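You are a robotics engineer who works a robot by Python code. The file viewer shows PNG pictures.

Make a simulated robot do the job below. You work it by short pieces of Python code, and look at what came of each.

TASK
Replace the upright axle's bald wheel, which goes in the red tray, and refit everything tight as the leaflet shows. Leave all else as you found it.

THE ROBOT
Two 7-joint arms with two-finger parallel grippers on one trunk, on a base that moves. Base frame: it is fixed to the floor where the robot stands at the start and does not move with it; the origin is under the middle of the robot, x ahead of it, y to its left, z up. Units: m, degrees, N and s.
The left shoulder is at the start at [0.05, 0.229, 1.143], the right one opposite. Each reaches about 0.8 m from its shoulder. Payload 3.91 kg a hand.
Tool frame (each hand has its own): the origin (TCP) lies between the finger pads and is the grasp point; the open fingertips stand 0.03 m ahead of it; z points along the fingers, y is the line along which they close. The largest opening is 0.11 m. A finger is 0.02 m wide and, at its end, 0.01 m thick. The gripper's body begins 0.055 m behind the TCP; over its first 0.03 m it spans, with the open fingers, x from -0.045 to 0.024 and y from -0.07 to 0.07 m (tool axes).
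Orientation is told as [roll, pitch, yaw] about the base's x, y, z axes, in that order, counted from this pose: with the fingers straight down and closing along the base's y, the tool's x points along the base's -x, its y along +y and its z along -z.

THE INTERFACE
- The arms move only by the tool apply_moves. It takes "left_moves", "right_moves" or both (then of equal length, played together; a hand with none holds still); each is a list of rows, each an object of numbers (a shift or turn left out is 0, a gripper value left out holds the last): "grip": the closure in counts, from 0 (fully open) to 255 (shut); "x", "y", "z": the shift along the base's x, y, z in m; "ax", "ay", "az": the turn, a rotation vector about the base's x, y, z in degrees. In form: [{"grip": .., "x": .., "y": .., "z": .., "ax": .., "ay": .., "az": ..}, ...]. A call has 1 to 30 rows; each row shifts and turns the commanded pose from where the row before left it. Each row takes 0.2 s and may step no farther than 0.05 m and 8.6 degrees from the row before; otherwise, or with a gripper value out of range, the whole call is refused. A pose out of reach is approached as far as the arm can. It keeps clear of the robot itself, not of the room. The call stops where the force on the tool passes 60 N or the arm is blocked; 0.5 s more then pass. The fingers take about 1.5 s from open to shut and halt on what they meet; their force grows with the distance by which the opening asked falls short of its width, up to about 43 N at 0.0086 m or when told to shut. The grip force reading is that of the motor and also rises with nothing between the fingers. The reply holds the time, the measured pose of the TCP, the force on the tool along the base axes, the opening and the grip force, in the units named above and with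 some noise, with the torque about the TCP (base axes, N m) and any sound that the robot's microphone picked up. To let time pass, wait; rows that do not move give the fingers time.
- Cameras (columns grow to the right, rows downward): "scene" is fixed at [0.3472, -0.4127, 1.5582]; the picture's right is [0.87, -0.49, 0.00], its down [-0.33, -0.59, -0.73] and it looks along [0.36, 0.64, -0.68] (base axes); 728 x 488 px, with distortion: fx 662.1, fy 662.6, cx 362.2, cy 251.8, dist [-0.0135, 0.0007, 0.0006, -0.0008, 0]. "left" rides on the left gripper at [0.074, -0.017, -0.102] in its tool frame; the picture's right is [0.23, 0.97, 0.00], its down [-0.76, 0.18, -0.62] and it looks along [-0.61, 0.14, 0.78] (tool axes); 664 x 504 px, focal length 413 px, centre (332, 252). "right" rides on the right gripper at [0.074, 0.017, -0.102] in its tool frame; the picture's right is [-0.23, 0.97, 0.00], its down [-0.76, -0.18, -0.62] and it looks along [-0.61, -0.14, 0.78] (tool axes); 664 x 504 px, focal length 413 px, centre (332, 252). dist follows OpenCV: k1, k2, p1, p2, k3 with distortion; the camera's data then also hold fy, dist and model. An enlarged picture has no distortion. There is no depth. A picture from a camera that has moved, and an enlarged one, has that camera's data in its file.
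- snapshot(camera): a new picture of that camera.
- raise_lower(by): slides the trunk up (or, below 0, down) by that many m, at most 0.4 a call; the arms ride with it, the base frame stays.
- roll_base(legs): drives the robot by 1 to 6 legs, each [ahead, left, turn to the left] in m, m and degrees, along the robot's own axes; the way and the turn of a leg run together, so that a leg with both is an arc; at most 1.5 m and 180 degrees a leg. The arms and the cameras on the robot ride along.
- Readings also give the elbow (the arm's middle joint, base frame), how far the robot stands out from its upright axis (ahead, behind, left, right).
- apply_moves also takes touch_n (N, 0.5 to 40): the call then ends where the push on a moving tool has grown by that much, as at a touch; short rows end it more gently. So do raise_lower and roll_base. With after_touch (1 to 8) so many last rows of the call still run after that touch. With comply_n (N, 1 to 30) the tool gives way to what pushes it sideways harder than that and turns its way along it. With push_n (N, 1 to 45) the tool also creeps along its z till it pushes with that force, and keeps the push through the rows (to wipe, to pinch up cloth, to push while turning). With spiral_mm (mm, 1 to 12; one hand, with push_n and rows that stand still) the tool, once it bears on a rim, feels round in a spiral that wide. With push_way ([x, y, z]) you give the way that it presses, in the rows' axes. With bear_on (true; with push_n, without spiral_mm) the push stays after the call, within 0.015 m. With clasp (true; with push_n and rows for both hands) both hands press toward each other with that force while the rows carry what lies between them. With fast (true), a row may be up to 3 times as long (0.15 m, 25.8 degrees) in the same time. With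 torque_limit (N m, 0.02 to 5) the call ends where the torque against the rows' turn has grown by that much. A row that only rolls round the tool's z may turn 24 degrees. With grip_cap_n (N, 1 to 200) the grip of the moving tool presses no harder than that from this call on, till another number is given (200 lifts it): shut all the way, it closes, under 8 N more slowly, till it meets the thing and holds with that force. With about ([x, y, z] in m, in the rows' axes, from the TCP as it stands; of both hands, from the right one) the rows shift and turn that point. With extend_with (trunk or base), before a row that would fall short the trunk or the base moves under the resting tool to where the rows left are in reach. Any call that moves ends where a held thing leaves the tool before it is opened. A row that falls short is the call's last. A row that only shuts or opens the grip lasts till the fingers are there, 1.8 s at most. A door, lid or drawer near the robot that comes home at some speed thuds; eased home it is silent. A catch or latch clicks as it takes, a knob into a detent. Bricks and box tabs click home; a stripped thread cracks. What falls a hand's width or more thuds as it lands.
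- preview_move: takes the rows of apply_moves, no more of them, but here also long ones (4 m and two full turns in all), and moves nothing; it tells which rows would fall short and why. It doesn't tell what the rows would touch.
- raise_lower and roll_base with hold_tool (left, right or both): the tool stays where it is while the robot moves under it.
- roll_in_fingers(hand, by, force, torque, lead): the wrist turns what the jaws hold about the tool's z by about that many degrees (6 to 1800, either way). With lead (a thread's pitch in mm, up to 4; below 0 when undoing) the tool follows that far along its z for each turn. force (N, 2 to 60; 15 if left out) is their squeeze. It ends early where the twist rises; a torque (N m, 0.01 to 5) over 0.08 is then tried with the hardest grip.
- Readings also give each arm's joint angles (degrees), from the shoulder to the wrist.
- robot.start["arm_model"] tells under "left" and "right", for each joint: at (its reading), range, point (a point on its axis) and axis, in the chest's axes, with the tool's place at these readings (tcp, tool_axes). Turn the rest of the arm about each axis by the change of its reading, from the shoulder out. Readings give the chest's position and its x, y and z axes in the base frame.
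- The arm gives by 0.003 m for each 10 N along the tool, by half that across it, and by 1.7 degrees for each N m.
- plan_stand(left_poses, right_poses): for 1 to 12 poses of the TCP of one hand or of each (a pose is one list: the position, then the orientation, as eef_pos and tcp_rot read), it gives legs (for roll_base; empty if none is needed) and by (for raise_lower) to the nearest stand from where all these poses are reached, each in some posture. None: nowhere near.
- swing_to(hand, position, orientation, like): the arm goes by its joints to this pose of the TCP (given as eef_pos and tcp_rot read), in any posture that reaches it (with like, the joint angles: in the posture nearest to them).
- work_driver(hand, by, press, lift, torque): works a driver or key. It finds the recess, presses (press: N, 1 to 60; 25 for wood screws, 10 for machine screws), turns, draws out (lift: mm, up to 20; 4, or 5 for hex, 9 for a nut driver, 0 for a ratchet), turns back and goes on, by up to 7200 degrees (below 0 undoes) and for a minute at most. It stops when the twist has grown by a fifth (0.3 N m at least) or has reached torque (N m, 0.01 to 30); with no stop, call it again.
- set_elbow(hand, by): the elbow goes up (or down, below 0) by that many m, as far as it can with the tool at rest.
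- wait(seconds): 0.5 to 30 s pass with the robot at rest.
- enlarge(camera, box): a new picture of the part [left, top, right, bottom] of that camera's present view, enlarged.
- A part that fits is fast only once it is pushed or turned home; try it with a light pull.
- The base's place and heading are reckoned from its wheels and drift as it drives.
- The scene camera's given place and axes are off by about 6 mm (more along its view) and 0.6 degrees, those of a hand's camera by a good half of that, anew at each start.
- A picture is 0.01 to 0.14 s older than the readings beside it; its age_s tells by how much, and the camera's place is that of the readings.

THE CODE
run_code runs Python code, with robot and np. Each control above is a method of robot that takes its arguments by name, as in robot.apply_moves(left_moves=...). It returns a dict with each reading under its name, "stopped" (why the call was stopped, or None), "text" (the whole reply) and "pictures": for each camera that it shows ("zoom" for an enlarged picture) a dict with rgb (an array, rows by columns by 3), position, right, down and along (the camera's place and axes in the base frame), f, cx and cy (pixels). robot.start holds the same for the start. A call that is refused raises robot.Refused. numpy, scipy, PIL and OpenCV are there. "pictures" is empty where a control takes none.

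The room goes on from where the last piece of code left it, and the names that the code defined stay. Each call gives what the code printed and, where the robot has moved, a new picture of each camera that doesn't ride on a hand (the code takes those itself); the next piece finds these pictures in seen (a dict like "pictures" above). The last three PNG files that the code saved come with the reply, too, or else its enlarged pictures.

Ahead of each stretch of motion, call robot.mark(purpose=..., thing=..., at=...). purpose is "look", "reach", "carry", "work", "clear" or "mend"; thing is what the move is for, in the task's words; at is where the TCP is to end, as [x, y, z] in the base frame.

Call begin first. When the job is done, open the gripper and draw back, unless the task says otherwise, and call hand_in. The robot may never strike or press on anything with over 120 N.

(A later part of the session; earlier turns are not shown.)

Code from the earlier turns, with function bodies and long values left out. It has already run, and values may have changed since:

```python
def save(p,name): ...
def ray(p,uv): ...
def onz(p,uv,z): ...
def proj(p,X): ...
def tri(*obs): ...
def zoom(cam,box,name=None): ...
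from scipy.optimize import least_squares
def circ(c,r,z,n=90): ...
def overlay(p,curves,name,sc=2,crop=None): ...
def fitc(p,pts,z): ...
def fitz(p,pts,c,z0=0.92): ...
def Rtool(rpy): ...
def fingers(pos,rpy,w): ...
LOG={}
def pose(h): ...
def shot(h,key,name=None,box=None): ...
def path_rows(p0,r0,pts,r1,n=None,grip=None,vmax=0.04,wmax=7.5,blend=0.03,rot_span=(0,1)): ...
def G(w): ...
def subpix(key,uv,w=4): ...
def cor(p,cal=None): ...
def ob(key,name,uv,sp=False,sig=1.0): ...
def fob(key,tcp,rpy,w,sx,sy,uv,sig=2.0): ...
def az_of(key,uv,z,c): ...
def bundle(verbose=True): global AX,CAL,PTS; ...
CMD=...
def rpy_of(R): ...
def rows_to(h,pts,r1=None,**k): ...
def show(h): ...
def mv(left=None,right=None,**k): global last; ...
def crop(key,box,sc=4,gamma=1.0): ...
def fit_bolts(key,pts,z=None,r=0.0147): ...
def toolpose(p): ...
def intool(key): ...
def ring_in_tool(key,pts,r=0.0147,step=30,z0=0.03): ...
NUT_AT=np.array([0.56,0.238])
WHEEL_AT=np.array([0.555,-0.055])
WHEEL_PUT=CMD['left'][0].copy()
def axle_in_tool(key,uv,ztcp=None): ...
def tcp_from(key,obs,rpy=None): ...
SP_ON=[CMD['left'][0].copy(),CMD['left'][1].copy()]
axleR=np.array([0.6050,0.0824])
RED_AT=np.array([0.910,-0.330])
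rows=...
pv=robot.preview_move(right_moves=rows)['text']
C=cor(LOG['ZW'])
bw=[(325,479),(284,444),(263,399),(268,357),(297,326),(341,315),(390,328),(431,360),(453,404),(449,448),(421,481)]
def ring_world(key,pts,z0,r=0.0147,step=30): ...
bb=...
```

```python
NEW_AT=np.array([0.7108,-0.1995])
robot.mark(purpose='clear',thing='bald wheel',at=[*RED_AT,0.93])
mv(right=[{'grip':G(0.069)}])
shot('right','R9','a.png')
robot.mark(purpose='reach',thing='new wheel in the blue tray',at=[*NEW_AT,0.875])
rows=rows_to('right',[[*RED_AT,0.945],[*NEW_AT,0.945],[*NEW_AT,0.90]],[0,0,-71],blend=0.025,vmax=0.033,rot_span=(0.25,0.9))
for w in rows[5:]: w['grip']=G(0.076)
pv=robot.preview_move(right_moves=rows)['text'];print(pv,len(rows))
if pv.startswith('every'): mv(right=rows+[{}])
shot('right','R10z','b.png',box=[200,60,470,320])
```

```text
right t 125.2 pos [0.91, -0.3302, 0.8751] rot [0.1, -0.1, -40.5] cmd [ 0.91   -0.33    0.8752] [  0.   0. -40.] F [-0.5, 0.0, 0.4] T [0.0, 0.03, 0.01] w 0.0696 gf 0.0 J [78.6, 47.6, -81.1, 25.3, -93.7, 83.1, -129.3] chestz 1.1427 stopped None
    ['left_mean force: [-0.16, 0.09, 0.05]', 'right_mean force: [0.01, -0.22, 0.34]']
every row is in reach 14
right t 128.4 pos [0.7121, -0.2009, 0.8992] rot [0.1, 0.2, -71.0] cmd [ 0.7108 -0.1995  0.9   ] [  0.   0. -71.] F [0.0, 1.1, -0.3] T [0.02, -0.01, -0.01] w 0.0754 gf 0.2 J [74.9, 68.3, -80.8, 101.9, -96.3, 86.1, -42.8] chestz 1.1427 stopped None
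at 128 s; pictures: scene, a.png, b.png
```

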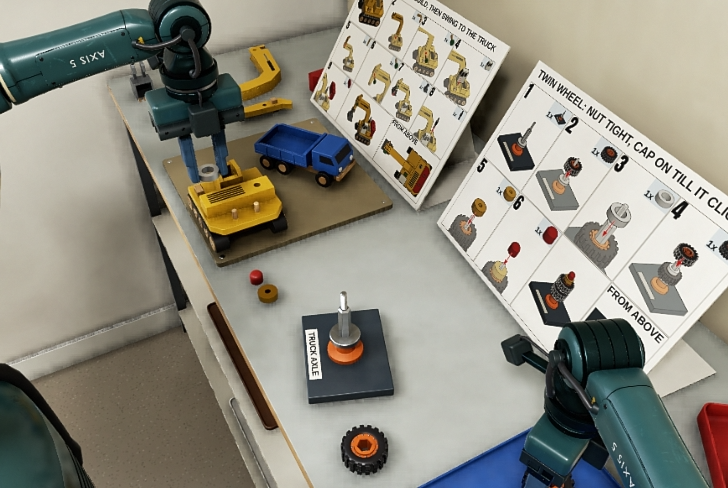

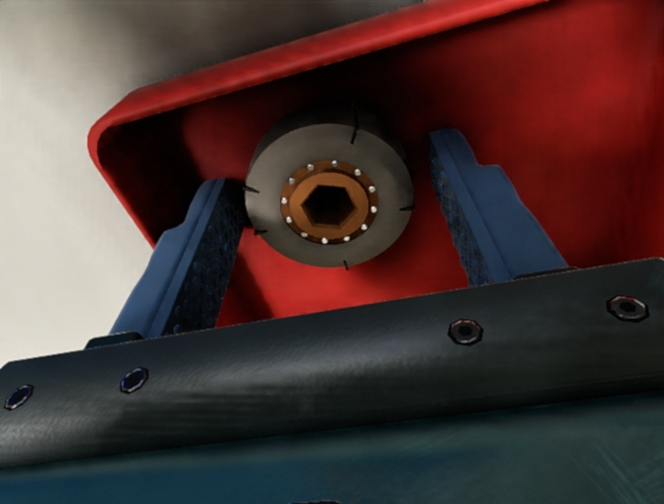

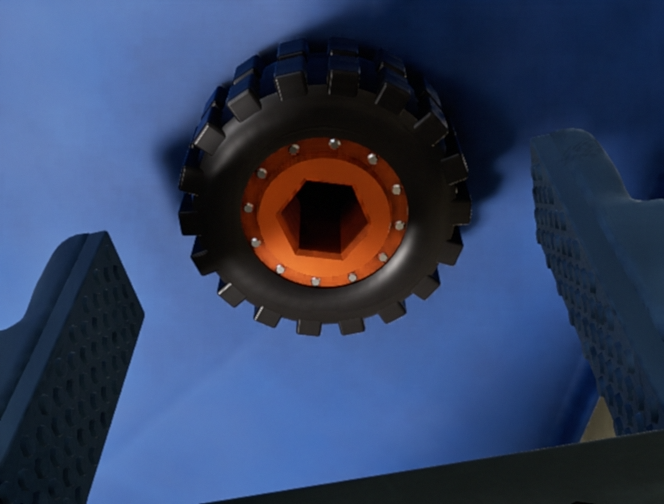

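```python
x,a,e=ring_in_tool('R10z',[(256,243),(248,208),(262,174),(294,149),(335,144),(373,159),(396,190),(399,226),(383,257),(352,277),(315,282),(280,269)],z0=0.04);print(x,a,e)
d=Rtool(CMD['right'][1])@(x-np.array([-0.0001,0.0007,0.014]));print(d)
tgt=CMD['right'][0]+d;tgt[2]=max(tgt[2],0.8745);print(tgt)
if np.linalg.norm(d[:2])<0.006:
    robot.mark(purpose='reach',thing='new wheel in the blue tray',at=list(tgt))
    mv(right=rows_to('right',tgt,[0,0,-71-(a-19.6)],n=4)+[{}])
    mv(right=[{'grip':255},{},{}],grip_cap_n=25)
    shot('right','R11z','b.png',box=[200,60,470,320])
```

```text
[-0.0011  0.001   0.0387] 20.6 0.7
[ 0.0006 -0.0008 -0.0247]
[ 0.7114 -0.2003  0.8753]
right t 129.5 pos [0.712, -0.2012, 0.8753] rot [0.2, -0.1, -72.3] cmd [ 0.7114 -0.2003  0.8753] [  0.   0. -72.] F [0.1, 0.0, -0.6] T [-0.02, -0.02, -0.01] w 0.0754 gf 0.2 J [74.5, 67.8, -84.6, 101.0, -97.6, 82.2, -41.4] chestz 1.1424 stopped None
right t 131.1 pos [0.7121, -0.2012, 0.8753] rot [0.3, -0.1, -72.3] cmd [ 0.7114 -0.2003  0.8753] [  0.   0. -72.] F [-0.6, -0.3, 0.4] T [-0.02, -0.01, 0.0] w 0.0545 gf 23.7 J [74.5, 67.8, -84.5, 101.0, -97.7, 82.2, -41.4] chestz 1.1424 stopped None
    ['left_mean force: [-0.12, -0.04, -0.17]', 'right_mean force: [0.05, -0.1, 0.03]']
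at 131 s; pictures: scene, b.png
```

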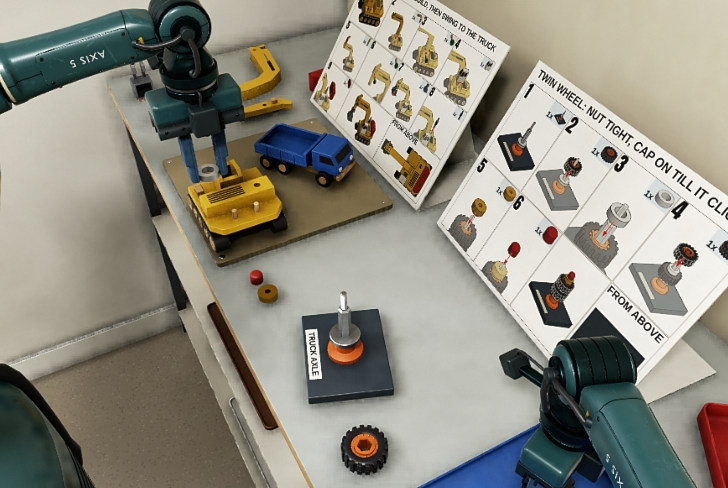

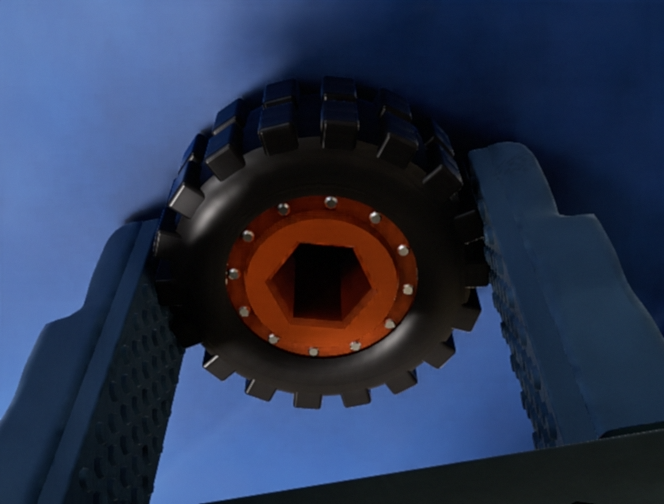

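```python
robot.mark(purpose='carry',thing='new wheel onto the axle',at=[*axleR,0.9235])
rows=rows_to('right',[[*CMD['right'][0][:2],0.96],[0.63,0.02,1.035],[*axleR,1.035],[*axleR,1.007]],[0,0,-92.5],blend=0.03,vmax=0.04,rot_span=(0.1,0.9))
pv=robot.preview_move(right_moves=rows)['text'];print(pv,len(rows))
if pv.startswith('every'):
    mv(right=rows)
    mv(right=[{'z':-0.0047}]*6,touch_n=4)
shot('right','R12z','b.png',box=[200,60,470,320]);shot('scene','S_R12','c.png',box=[284,262,405,343])
```

```text
every row is in reach 14
right t 134.4 pos [0.605, 0.0811, 1.0075] rot [0.3, 0.3, -92.6] cmd [0.605  0.0824 1.007 ] [  0.    0.  -92.5] F [0.7, 0.3, -0.4] T [0.0, 0.0, -0.01] w 0.0545 gf 23.7 J [90.0, 20.4, -80.1, 82.6, -91.6, 99.6, 7.6] chestz 1.1428 stopped None
right t 135.9 pos [0.6056, 0.0823, 0.9785] rot [0.2, 0.3, -92.6] cmd [0.605  0.0824 0.9788] [  0.    0.  -92.5] F [0.1, -0.5, -0.7] T [-0.02, -0.06, -0.03] w 0.0545 gf 23.7 J [87.4, 20.8, -81.5, 83.2, -93.6, 96.9, 7.5] chestz 1.1428 stopped None
at 136 s; pictures: scene, b.png, c.png
```

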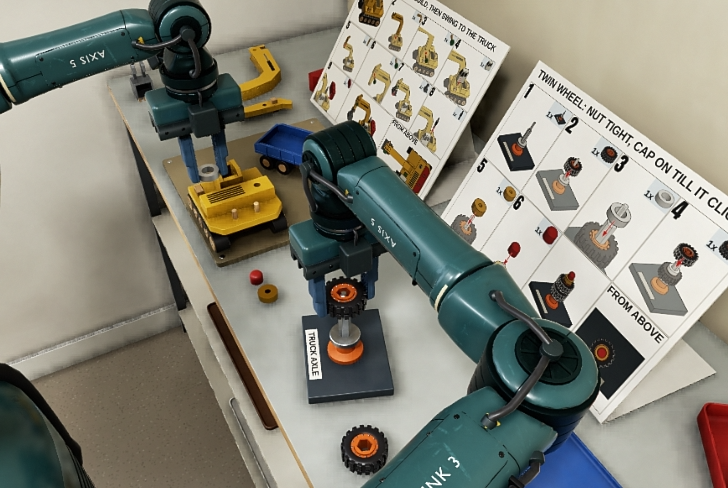

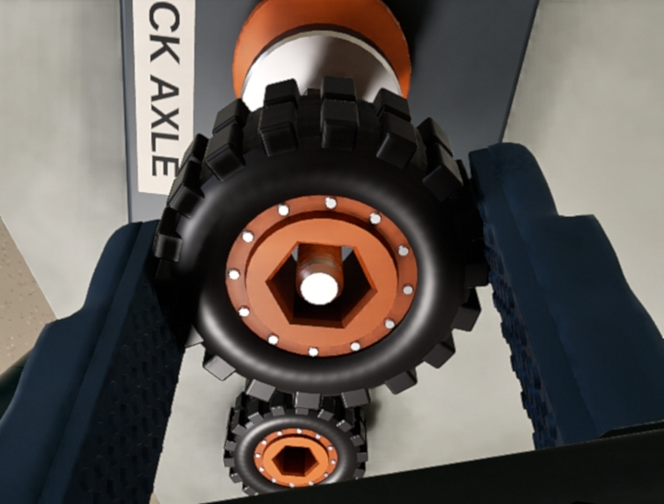

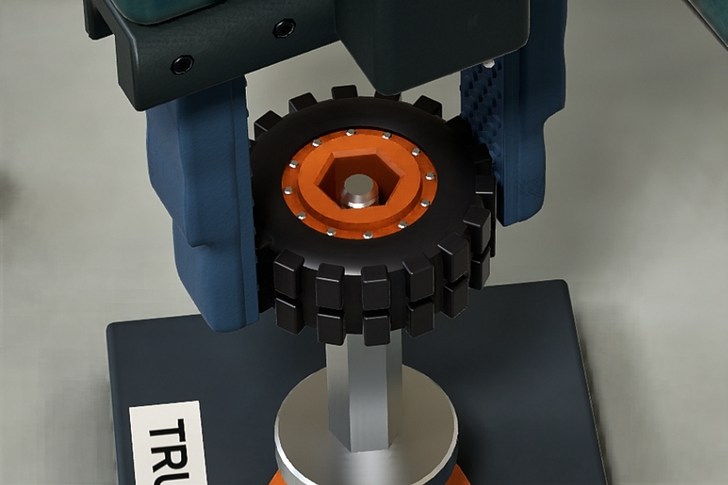

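```python
robot.mark(purpose='carry',thing='new wheel onto the axle',at=[*axleR,0.9235])
mv(right=[{'z':-0.003}]*4+[{'z':-0.005}]*8+[{'z':-0.002}]*4,touch_n=6)
shot('right','R13z','b.png',box=[200,60,470,320]);shot('scene','S_R13','c.png',box=[284,280,405,361])
```

```text
right t 139.8 pos [0.6057, 0.0817, 0.9242] rot [0.3, 0.3, -92.6] cmd [0.605  0.0824 0.9242] [  0.    0.  -92.5] F [-1.0, 0.9, 0.5] T [-0.08, 0.01, -0.03] w 0.0545 gf 23.9 J [82.4, 21.0, -84.4, 83.2, -97.6, 91.7, 7.2] chestz 1.1427 stopped stopped in row 16 (right hand): the force on the tool changed by as much as was asked; the commanded pose now lies on the row's line, as far along as the tool got
    ["stopped in row 16 (right hand): the force on the tool changed by as much as was asked; the commanded pose now lies on the row's line, as far along as the tool got"]
at 140 s; pictures: scene, b.png, c.png
```

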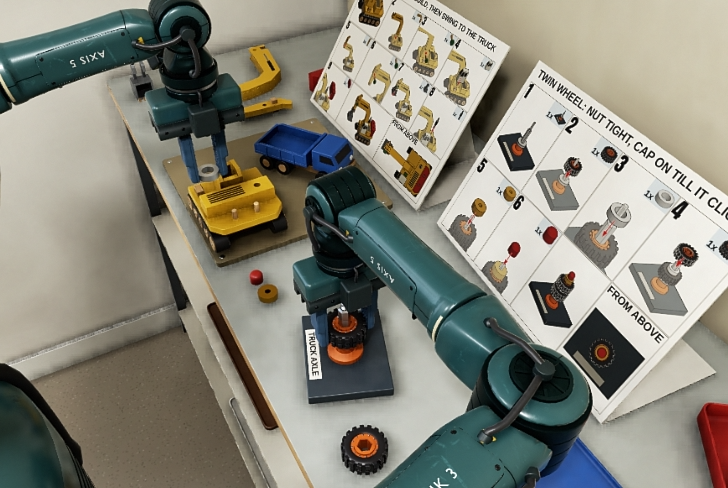

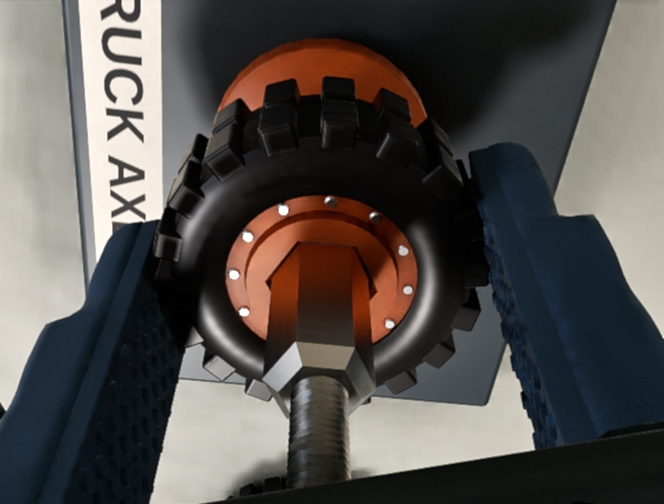

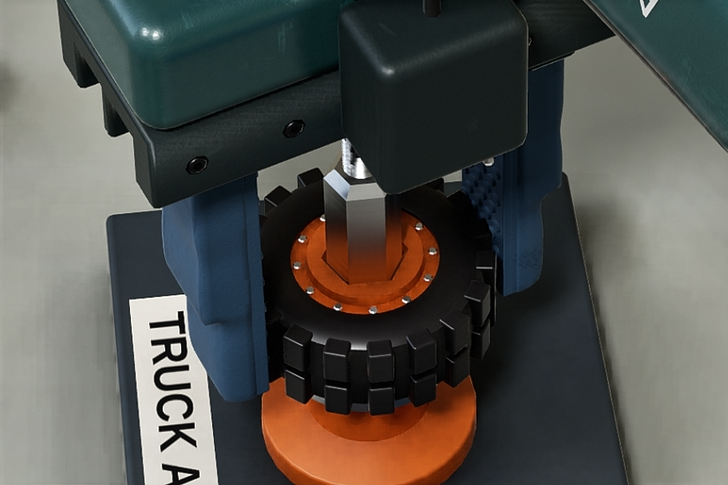

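```python
RPARK=np.array([0.735,-0.35,1.07])
robot.mark(purpose='clear',thing='new wheel',at=list(RPARK))
mv(right=[{'grip':G(0.078)}])
sp=SP_ON[0]
rr=rows_to('right',[[*axleR,1.06],RPARK],[0,0,-20],n=18,blend=0.035,rot_span=(0.25,1))+[{}]*4
lr=[{}]*9+rows_to('left',[[sp[0]-0.0003,sp[1],1.04],[sp[0]-0.0003,sp[1],1.004]],None,n=13,blend=0.025)
pv=robot.preview_move(left_moves=lr,right_moves=rr)['text'];print(pv)
if pv.startswith('every'):
    robot.mark(purpose='carry',thing='spacer onto the axle',at=list(sp))
    mv(lr,rr)
    mv(left=[{'z':-0.0048}]*6,touch_n=4)
shot('right','R14','a.png');shot('left','L21z','b.png',box=[215,90,455,330]);shot('scene','S_L21','c.png',box=[284,280,405,361])
```

```text
right t 140.3 pos [0.6058, 0.0817, 0.9241] rot [0.2, 0.3, -92.6] cmd [0.605  0.0824 0.9242] [  0.    0.  -92.5] F [-0.6, 0.0, -0.2] T [-0.01, -0.02, -0.01] w 0.0777 gf 0.0 J [82.4, 21.0, -84.4, 83.2, -97.6, 91.7, 7.2] chestz 1.1428 stopped None
    ['left_mean force: [-0.09, 0.23, -0.15]', 'right_mean force: [0.32, -0.17, 0.24]']
every row is in reach
left t 145.1 pos [0.6059, 0.0825, 1.0042] rot [-0.4, 0.0, -92.4] cmd [0.6057 0.0826 1.004 ] [  0.    0.  -92.5] F [0.3, 0.1, 0.1] T [-0.02, -0.01, -0.02] w 0.0287 gf 19.9 J [97.3, -3.0, -91.5, 60.8, -82.8, 92.2, 118.6] chestz 1.1429 stopped None
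right t 145.1 pos [0.7351, -0.3497, 1.0669] rot [0.3, 0.1, -20.2] cmd [ 0.735 -0.35   1.07 ] [  0.   0. -20.] F [0.1, -0.1, 0.3] T [0.0, 0.0, 0.05] w 0.0777 gf 0.1 J [95.1, 84.2, -74.6, 94.8, -87.4, 110.2, -115.6] chestz 1.1429 stopped None
left t 146.7 pos [0.607, 0.0821, 0.975] rot [-0.4, 0.1, -92.4] cmd [0.6057 0.0826 0.9752] [  0.    0.  -92.5] F [0.7, 0.3, 0.3] T [0.05, 0.02, 0.01] w 0.0287 gf 20.8 J [94.7, -2.8, -93.1, 61.5, -84.3, 89.7, 119.0] chestz 1.1429 stopped None
at 147 s; pictures: scene, a.png, b.png, c.png
```

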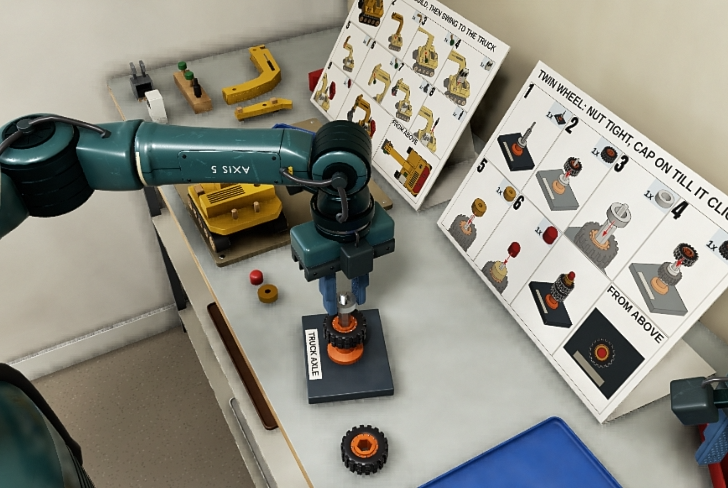

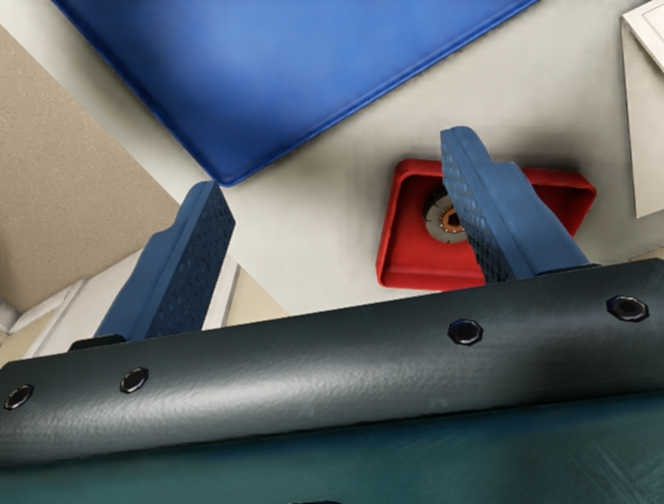

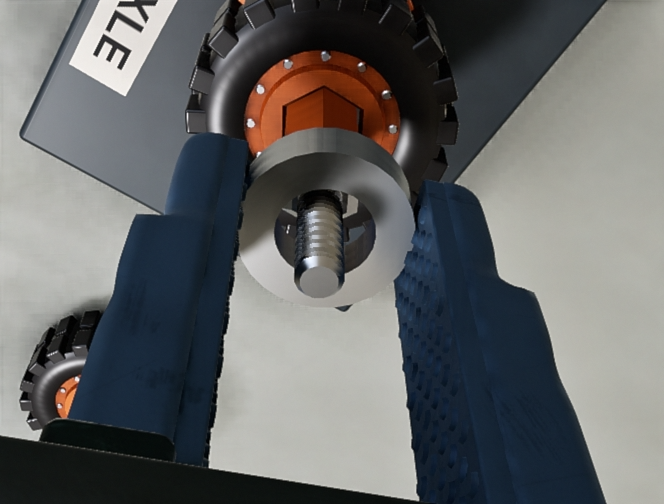

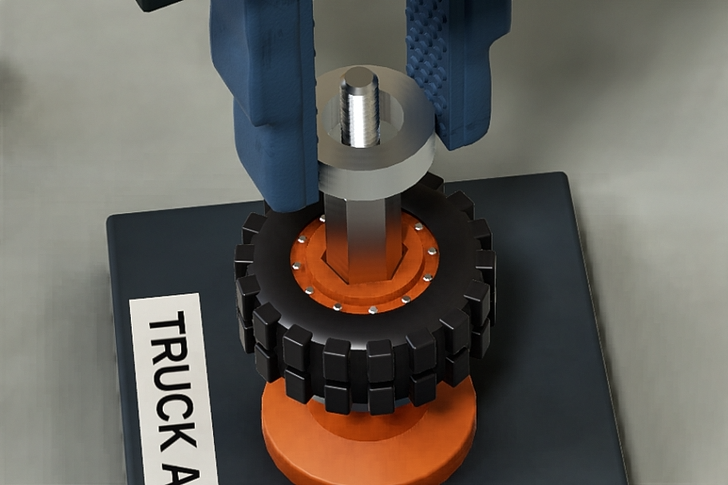

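```python
a=axle_in_tool('L21z',(319,282));b=fitc(intool('L20z'),[(275,231),(288,203),(325,189),(361,202),(376,233),(361,264),(325,277),(289,263)],0.9432-0.920)
print(a,b)
d=Rtool(CMD['left'][1])@np.r_[a[:2]-b[0][:2],0];print(d)
print('scene',fitc(cor(LOG['S_L21']),[(325,117),(337,138),(364,147),(392,138),(404,117),(392,97)],0.975-0.0232))
if np.linalg.norm(d)<0.002:
    robot.mark(purpose='carry',thing='spacer onto the axle',at=list(sp))
    mv(left=[{'x':float(d[0]),'y':float(d[1]),'z':-0.002}]+[{'z':-0.003}]*3+[{'z':-0.0045}]*4+[{'z':-0.002}]*4,touch_n=6)
shot('left','L22z','b.png',box=[215,90,455,330]);shot('scene','S_L22','c.png',box=[284,280,405,361]);shot('scene','S_W2','a.png',box=[304,407,425,488])
```

```text
[-0.0002 -0.0009  0.009 ] (array([-0.0002,  0.0002,  0.0084]), np.float64(9.06508744041145e-05))
[-0.0011  0.      0.    ]
scene (array([0.6066, 0.0841, 0.0081]), np.float64(0.00015517509015045353))
left t 149.8 pos [0.6051, 0.0813, 0.9424] rot [-0.4, 0.0, -92.4] cmd [0.6051 0.0826 0.9424] [  0.    0.  -92.5] F [0.6, 0.9, 0.9] T [0.02, 0.0, 0.01] w 0.0287 gf 20.3 J [91.7, -2.5, -94.9, 62.3, -86.1, 86.7, 119.5] chestz 1.1428 stopped stopped in row 12 (left hand): the force on the tool changed by as much as was asked; the commanded pose now lies on the row's line, as far along as the tool got
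    ["stopped in row 12 (left hand): the force on the tool changed by as much as was asked; the commanded pose now lies on the row's line, as far along as the tool got"]
at 150 s; pictures: scene, b.png, c.png, a.png
```

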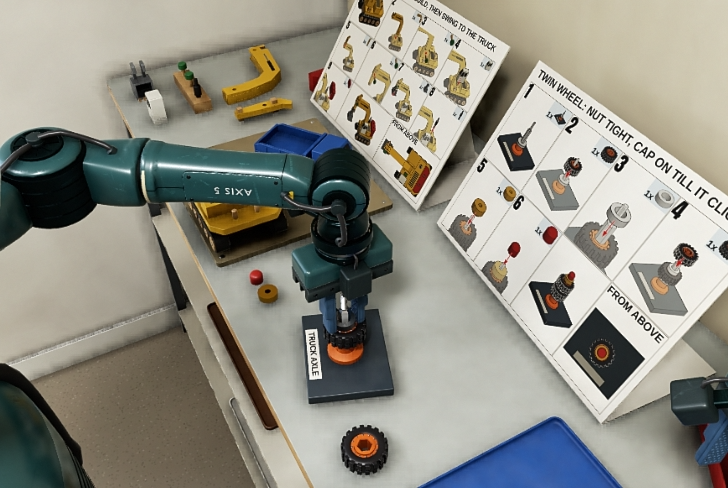

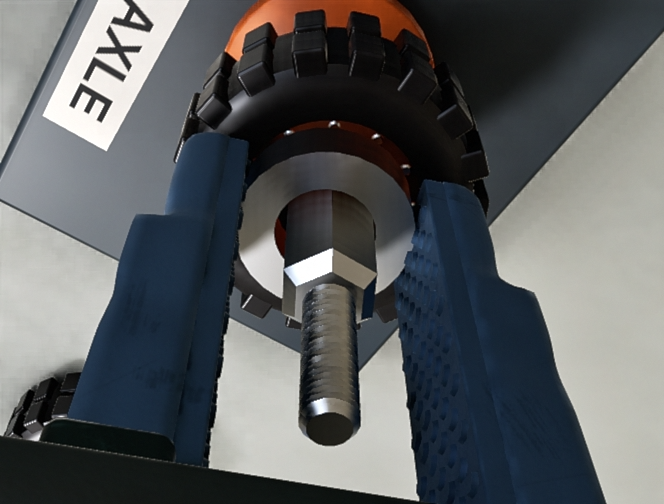

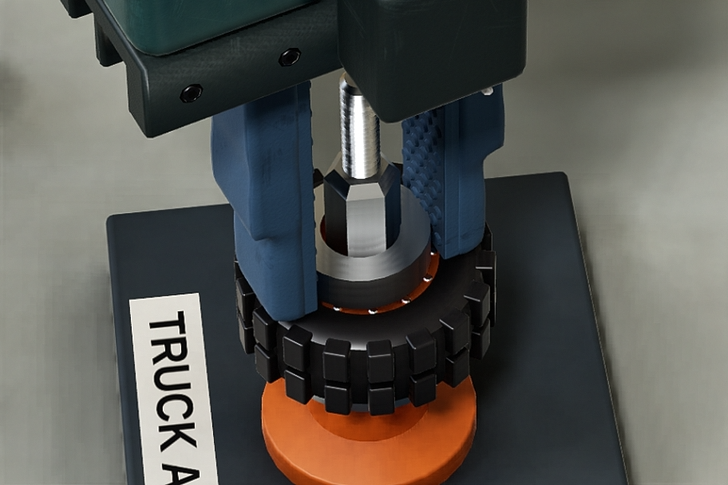

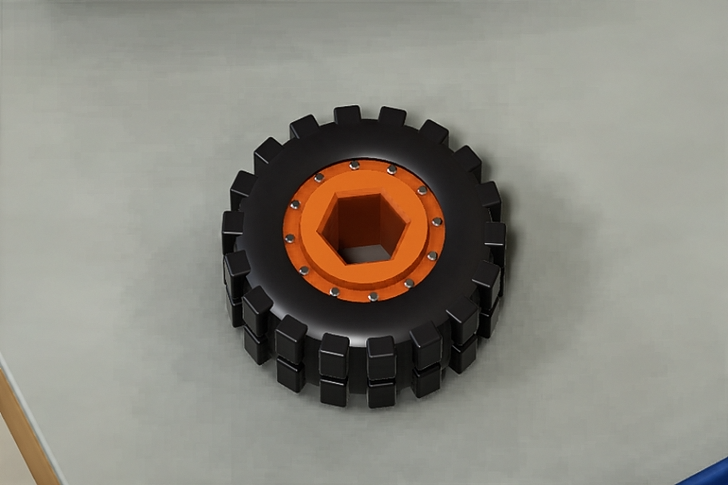

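```python
CMD['left'][0][0]=0.6046
robot.mark(purpose='clear',thing='spacer',at=[0.605,0.083,1.02])
mv(left=[{'grip':G(0.046)}])
robot.mark(purpose='reach',thing='upper (good) wheel on the table',at=list(WHEEL_PUT))
p=CMD['left'][0]
rows=rows_to('left',[[p[0],p[1],1.03],[*WHEEL_AT,0.995],[*WHEEL_AT,0.895]],None,blend=0.03,vmax=0.035)
for w in rows[4:]: w['grip']=G(0.074)
mv(left=rows+[{}])
shot('left','L23z','b.png',box=[215,90,455,300])
```

```text
left t 150.4 pos [0.6049, 0.0811, 0.9425] rot [-0.4, 0.0, -92.4] cmd [0.6046 0.0826 0.9424] [  0.    0.  -92.5] F [-0.9, -0.2, 0.4] T [-0.02, 0.02, -0.01] w 0.0454 gf 0.0 J [91.7, -2.5, -94.9, 62.4, -86.1, 86.7, 119.5] chestz 1.1429 stopped None
    ['left_mean force: [-0.47, -0.28, 0.66]', 'right_mean force: [-0.04, 0.12, 0.03]']
left t 153.4 pos [0.5557, -0.0558, 0.8956] rot [-0.3, 0.0, -92.3] cmd [ 0.555 -0.055  0.895] [  0.    0.  -92.5] F [0.2, 0.3, 0.6] T [0.02, 0.05, 0.01] w 0.0735 gf 0.0 J [88.6, -13.3, -99.5, 72.5, -88.4, 81.1, 140.7] chestz 1.1429 stopped None
at 153 s; pictures: scene, b.png
```

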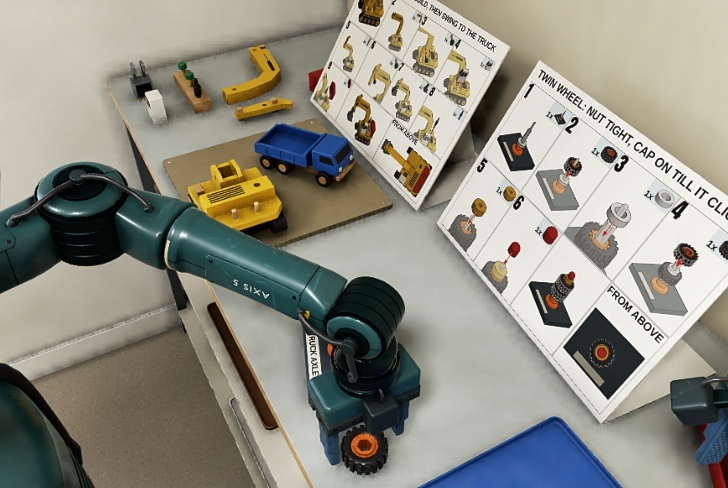

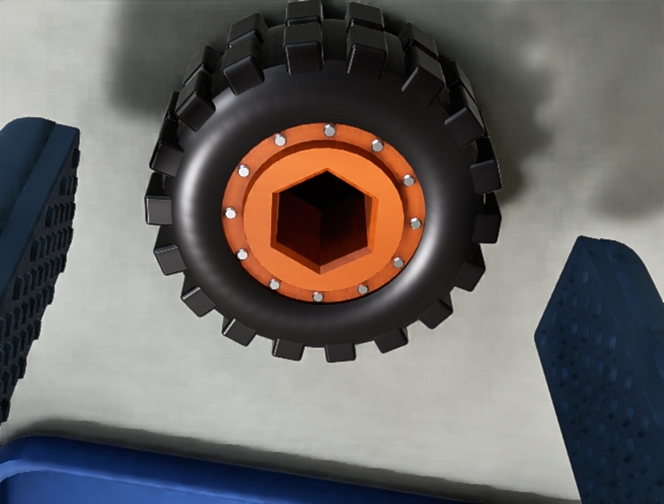

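```python
x0,a0,e=ring_in_tool('L15z',[(269,377),(232,345),(218,301),(233,256),(274,221),(332,211),(386,228),(422,266),(430,312),(409,354),(369,381),(318,390)],z0=0.015);print(x0,a0,e)
x,a,e=ring_in_tool('L23z',[(275,285),(242,254),(231,213),(244,171),(280,140),(330,131),(377,146),(409,181),(416,223),(398,263),(362,289),(318,297)],z0=0.04);print(x,a,e)
d=Rtool(CMD['left'][1])@(x-x0);print(d)
tgt=CMD['left'][0]+d;tgt[2]=0.8712;print(tgt)
if np.linalg.norm(d[:2])<0.004:
    robot.mark(purpose='reach',thing='upper (good) wheel on the table',at=list(tgt))
    mv(left=rows_to('left',tgt,None,n=4)+[{}])
    mv(left=[{'grip':255},{},{}],grip_cap_n=25)
    shot('left','L24z','b.png',box=[215,90,455,300])
```

```text
[-0.0006  0.0002  0.0137] 20.4 1.1
[-0.0007  0.0003  0.0389] 20.5 0.8
[ 0.0001 -0.0001 -0.0252]
[ 0.5551 -0.0551  0.8712]
left t 154.6 pos [0.5543, -0.0546, 0.8708] rot [-0.3, 0.0, -92.4] cmd [ 0.5551 -0.0551  0.8712] [  0.    0.  -92.5] F [0.2, 0.0, -0.6] T [0.03, 0.0, 0.0] w 0.0735 gf 0.1 J [86.3, -13.7, -101.5, 71.5, -90.0, 79.0, 140.4] chestz 1.1429 stopped None
left t 155.9 pos [0.5544, -0.0547, 0.8709] rot [-0.3, 0.0, -92.4] cmd [ 0.5551 -0.0551  0.8712] [  0.    0.  -92.5] F [0.1, 0.5, 0.7] T [0.02, 0.01, -0.02] w 0.0546 gf 25.4 J [86.3, -13.7, -101.5, 71.6, -90.1, 79.0, 140.5] chestz 1.1429 stopped None
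    ['left_mean force: [0.03, 0.01, 0.14]', 'right_mean force: [0.1, 0.02, -0.24]']
at 156 s; pictures: scene, b.png
```

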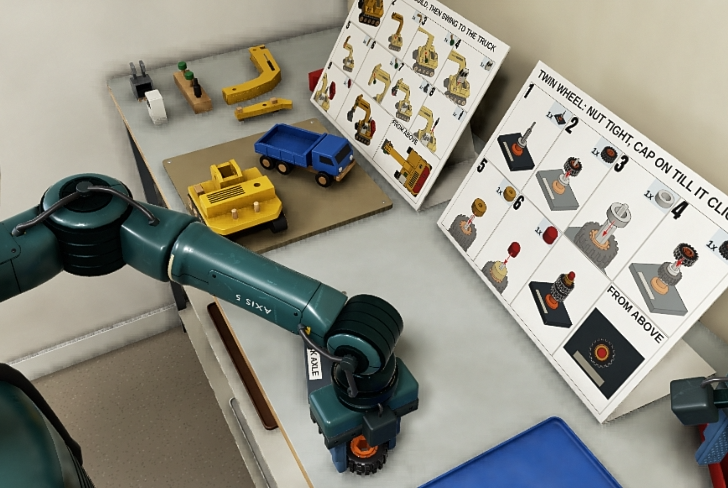

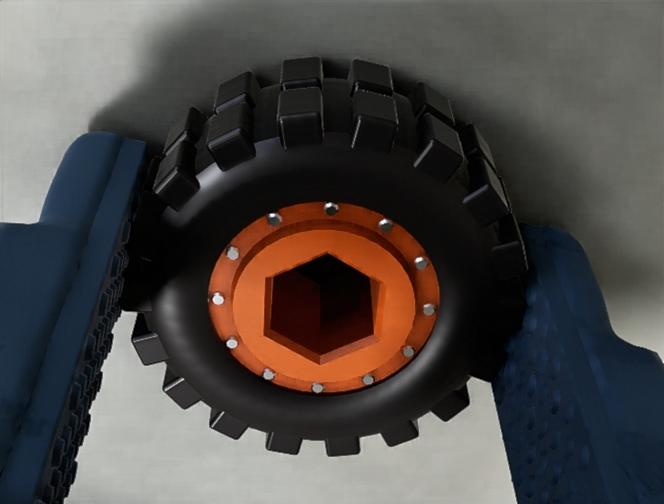

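```python
axle=np.array([0.6053,0.0826])
robot.mark(purpose='carry',thing='upper (good) wheel onto the axle',at=[*axle,0.954])
p=CMD['left'][0]
rows=rows_to('left',[[p[0],p[1],0.975],[0.592,0.045,1.032],[*axle,1.032],[*axle,1.004]],None,blend=0.025,vmax=0.035)
pv=robot.preview_move(left_moves=rows)['text'];print(pv,len(rows))
print(np.round(p+np.cumsum([[w['x'],w['y'],w['z']] for w in rows],0),3))
if pv.startswith('every'):
    mv(left=rows)
    mv(left=[{'z':-0.0048}]*6,touch_n=4)
shot('left','L25z','b.png',box=[215,90,455,300]);shot('scene','S_L25','c.png',box=[284,262,405,343])
```

```text
every row is in reach 11
[[ 0.555 -0.055  0.877]
 [ 0.555 -0.055  0.896]
 [ 0.555 -0.055  0.927]
 [ 0.555 -0.054  0.96 ]
 [ 0.563 -0.035  0.986]
 [ 0.573 -0.007  1.002]
 [ 0.583  0.021  1.019]
 [ 0.594  0.051  1.031]
 [ 0.604  0.079  1.028]
 [ 0.605  0.083  1.01 ]
 [ 0.605  0.083  1.004]]
left t 158.5 pos [0.6062, 0.083, 1.0027] rot [-0.3, 0.0, -92.4] cmd [0.6053 0.0826 1.004 ] [  0.    0.  -92.5] F [-1.0, 0.9, -0.4] T [-0.01, 0.02, -0.01] w 0.0546 gf 24.9 J [97.5, -2.8, -91.9, 61.2, -82.4, 91.8, 118.8] chestz 1.1429 stopped None
left t 160.0 pos [0.6052, 0.0804, 0.9749] rot [-0.3, 0.0, -92.4] cmd [0.6053 0.0826 0.9752] [  0.    0.  -92.5] F [0.5, 0.5, -0.8] T [0.02, 0.02, -0.01] w 0.0546 gf 25.5 J [94.9, -2.6, -93.5, 62.1, -83.9, 89.3, 119.3] chestz 1.1429 stopped None
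at 160 s; pictures: scene, b.png, c.png
```

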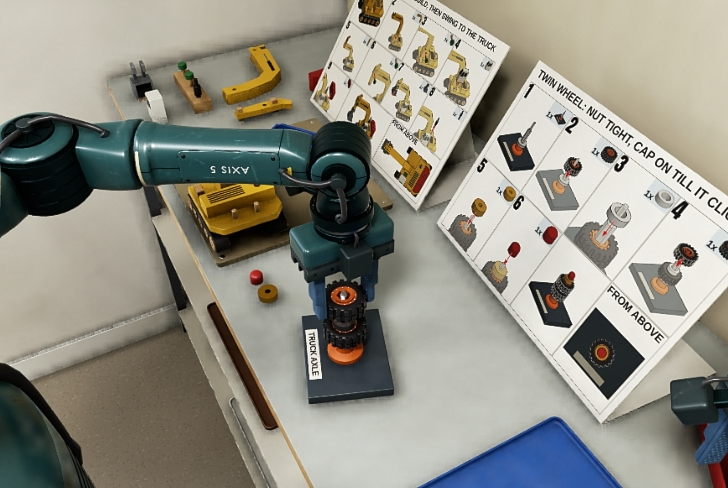

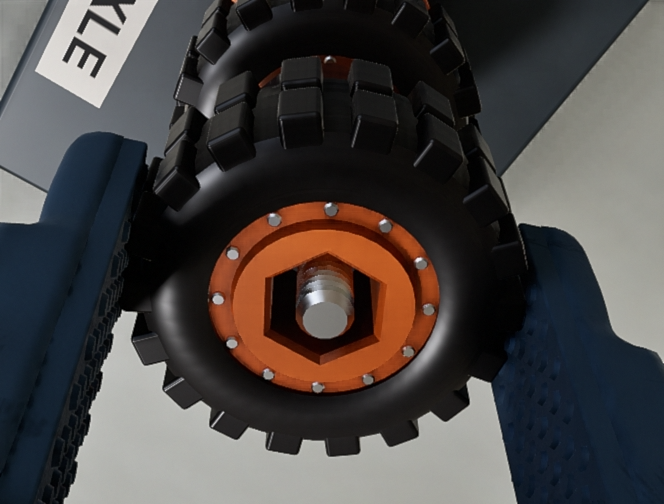

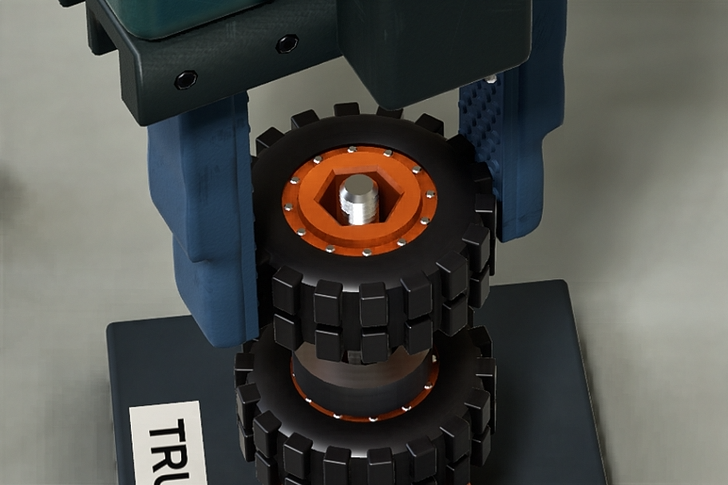

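```python
print(axle_in_tool('L25z',(325,321)),ring_world('S_L25',[(290,208),(295,181),(318,160),(353,150),(388,152),(417,169),(432,195),(425,221),(402,243),(367,253),(330,250),(301,232)],0.9608))
robot.mark(purpose='carry',thing='upper (good) wheel onto the axle',at=[*axle,0.954])
mv(left=[{'z':-0.003}]*6+[{'z':-0.002}]*4,touch_n=6)
shot('left','L26z','b.png',box=[215,90,455,300]);shot('scene','S_L26','c.png',box=[284,262,405,343]);shot('scene','S_N','a.png',box=[205,245,326,326])
```

```text
[0.0003 0.0001 0.0089] (array([0.6052, 0.0832]), np.float64(7.1), np.float64(0.01469), np.float64(1.4))
left t 162.7 pos [0.6045, 0.0826, 0.9531] rot [-0.3, 0.1, -92.4] cmd [0.6053 0.0826 0.9531] [  0.    0.  -92.5] F [0.5, -0.3, 0.7] T [0.02, -0.01, -0.03] w 0.0546 gf 25.5 J [92.9, -2.6, -94.8, 62.3, -85.2, 87.3, 119.5] chestz 1.1428 stopped stopped in row 10 (left hand): the force on the tool changed by as much as was asked; the commanded pose now lies on the row's line, as far along as the tool got
    ["stopped in row 10 (left hand): the force on the tool changed by as much as was asked; the commanded pose now lies on the row's line, as far along as the tool got"]
at 163 s; pictures: scene, b.png, c.png, a.png
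```

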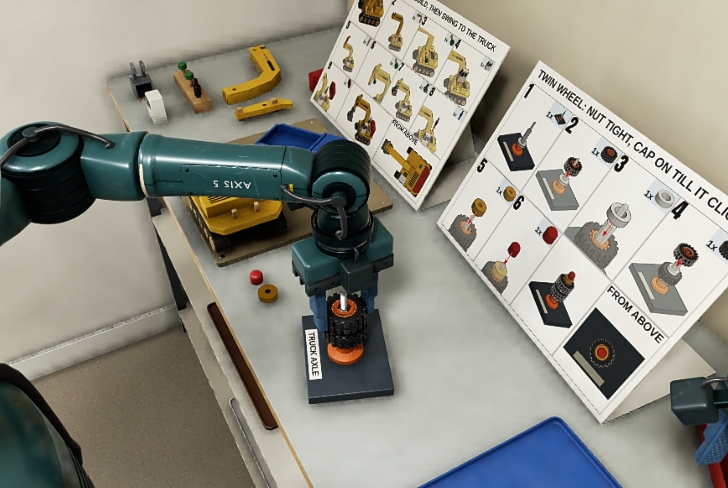

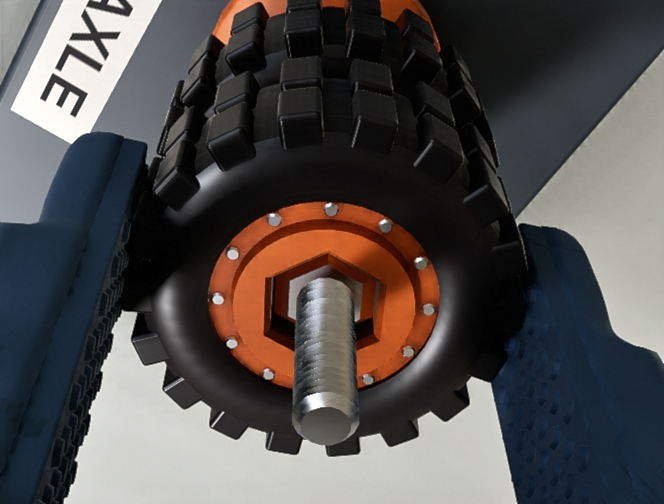

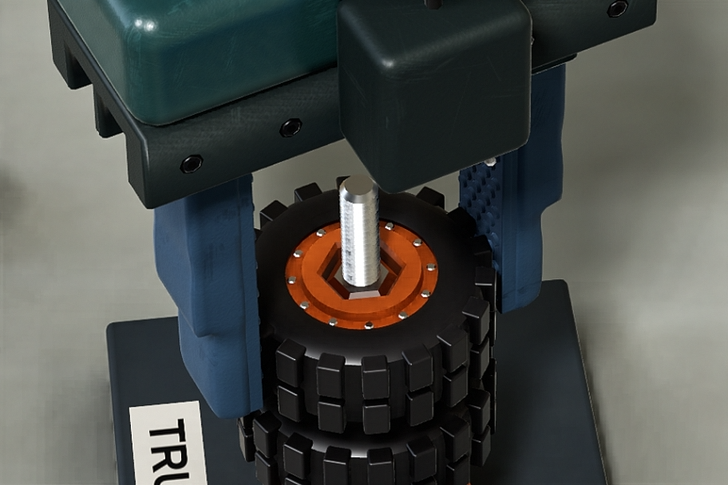

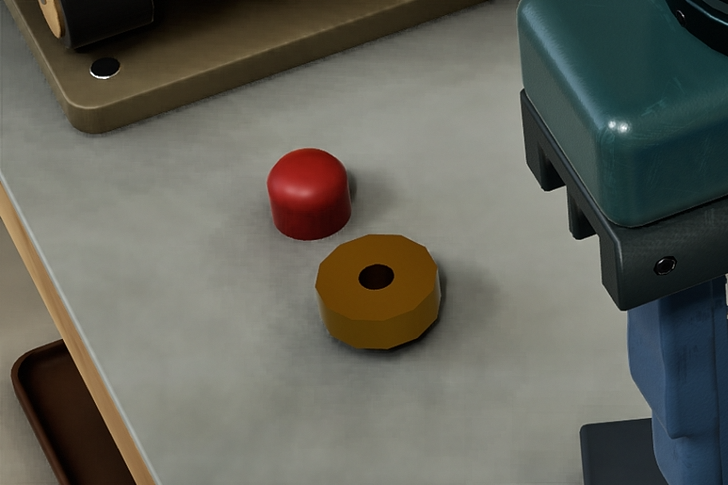

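```python
robot.mark(purpose='clear',thing='upper (good) wheel',at=[*axle,1.02])
mv(left=[{'grip':G(0.074)}])
robot.mark(purpose='reach',thing='nut on the table',at=[*NUT_AT,0.8725])
rows=rows_to('left',[[*axle,1.03],[*NUT_AT,0.985],[*NUT_AT,0.895]],[0,0,-92],blend=0.03,vmax=0.035)
for w in rows[4:]: w['grip']=G(0.046)
mv(left=rows+[{}])
shot('left','L27z','b.png',box=[230,70,450,270])
```

```text
left t 163.5 pos [0.6045, 0.0826, 0.953] rot [-0.3, 0.0, -92.4] cmd [0.6053 0.0826 0.9531] [  0.    0.  -92.5] F [-0.4, -0.3, -0.9] T [-0.03, 0.03, 0.01] w 0.0746 gf 0.0 J [92.9, -2.6, -94.8, 62.3, -85.2, 87.3, 119.5] chestz 1.1429 stopped None
    ['left_mean force: [-0.24, 0.06, 0.26]', 'right_mean force: [-0.27, -0.2, 0.18]']
left t 166.4 pos [0.5594, 0.2372, 0.894] rot [-0.1, 0.2, -92.0] cmd [0.56  0.238 0.895] [  0.   0. -92.] F [-0.5, -0.6, 0.4] T [0.0, 0.03, 0.0] w 0.0455 gf 0.1 J [87.4, 18.4, -96.9, 69.6, -89.8, 82.2, 106.4] chestz 1.1429 stopped None
at 166 s; pictures: scene, b.png
```

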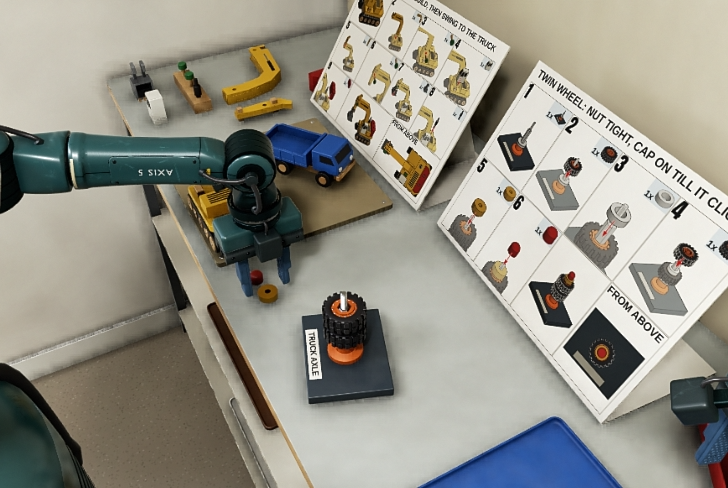

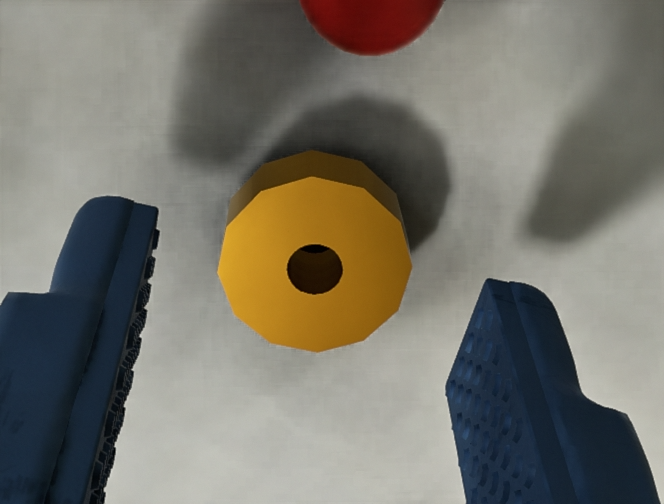

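```python
nv=[(218,269),(229,224),(264,189),(312,177),(363,187),(399,221),(412,266),(401,310),(366,340),(317,352),(268,342),(232,313)]
x,a,e=ring_in_tool('L27z',nv,r=0.015,z0=0.04);print(x,a,e)
nv0=[(207,344),(216,293),(255,253),(311,240),(367,251),(406,291),(419,340),(406,385),(367,416),(314,427),(262,417),(222,387)]
x0,a0,e=ring_in_tool('L12z',nv0,r=0.015,z0=0.02);print(x0,a0,e)
print(onz(intool('L12z'),(311,340),0.0222),onz(intool('L27z'),(315,269),0.0222+0.0204))
d=Rtool(CMD['left'][1])@(x-np.array([0.0002,0.0001,0.021]));print(d)
tgt=CMD['left'][0]+d;tgt[2]=0.8728;print(tgt)
if np.linalg.norm(d[:2])<0.004:
    robot.mark(purpose='reach',thing='nut on the table',at=list(tgt))
    mv(left=rows_to('left',tgt,None,n=4)+[{}])
    mv(left=[{'grip':255},{},{}],grip_cap_n=25)
    shot('left','L28z','b.png',box=[230,70,450,270])
```

```text
[-0.0005  0.0011  0.0425] 15.5 2.9
[-0.0008  0.0006  0.0222] 15.8 3.0
[-0.0009  0.0003  0.0222] [-0.0007  0.0011  0.0426]
[ 0.0009 -0.0008 -0.0215]
[0.5609 0.2372 0.8728]
left t 167.5 pos [0.5602, 0.2368, 0.8716] rot [-0.2, 0.2, -92.0] cmd [0.5609 0.2372 0.8728] [  0.   0. -92.] F [0.4, 0.4, -0.6] T [0.01, 0.01, -0.03] w 0.0455 gf 0.0 J [85.3, 17.4, -97.7, 68.0, -90.9, 80.1, 106.0] chestz 1.1429 stopped None
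left t 169.1 pos [0.5602, 0.2369, 0.8717] rot [-0.1, 0.2, -91.6] cmd [0.5609 0.2372 0.8728] [  0.   0. -92.] F [-0.2, 0.2, -0.3] T [0.02, -0.04, 0.0] w 0.0282 gf 24.9 J [85.3, 17.4, -97.7, 68.0, -90.9, 80.2, 106.5] chestz 1.1429 stopped None
    ['left_mean force: [0.09, -0.17, 0.2]', 'right_mean force: [-0.02, 0.05, -0.2]']
at 169 s; pictures: scene, b.png
```

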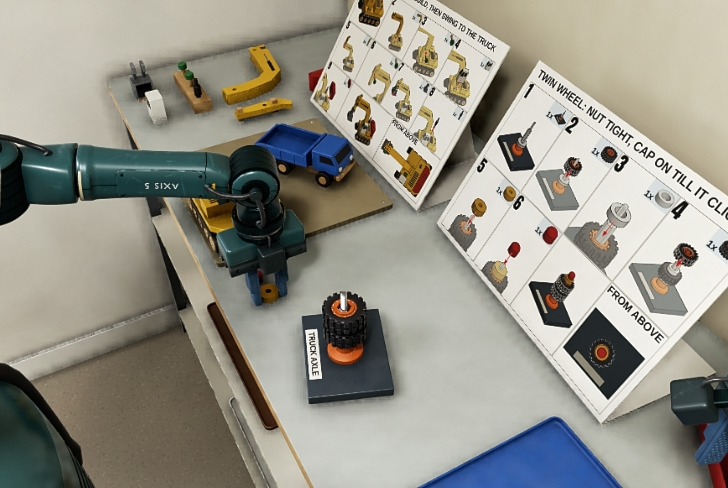

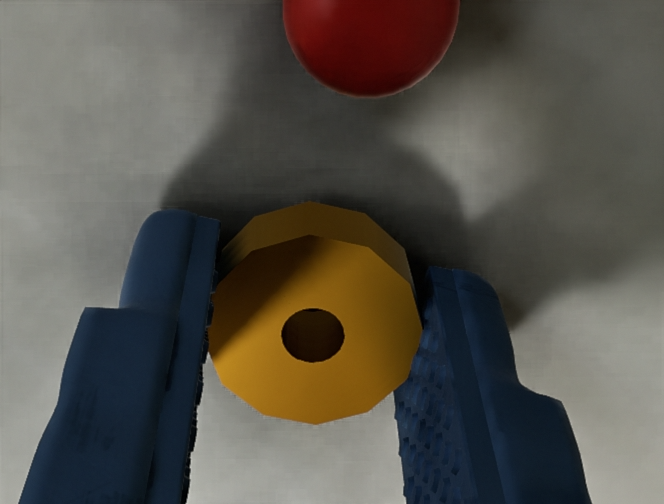

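```python
axle=np.array([0.6056,0.0826])
robot.mark(purpose='carry',thing='nut onto the axle',at=[*axle,0.981])
p=CMD['left'][0]
rows=rows_to('left',[[p[0],p[1],0.965],[0.597,0.112,1.025],[*axle,1.025],[*axle,1.0035]],None,blend=0.025,vmax=0.033)
pv=robot.preview_move(left_moves=rows)['text'];print(pv,len(rows))
if pv.startswith('every'): mv(left=rows+[{}])
shot('left','L29z','b.png',box=[230,70,450,270]);shot('scene','S_L29','c.png',box=[284,262,405,343])
```

```text
every row is in reach 12
left t 172.0 pos [0.6043, 0.0821, 1.0025] rot [-0.2, 0.2, -91.6] cmd [0.6056 0.0826 1.0035] [  0.   0. -92.] F [0.6, 0.3, -0.8] T [0.0, 0.0, -0.02] w 0.0282 gf 25.4 J [97.0, -2.8, -91.2, 61.3, -83.2, 92.4, 119.6] chestz 1.1429 stopped None
at 172 s; pictures: scene, b.png, c.png
```

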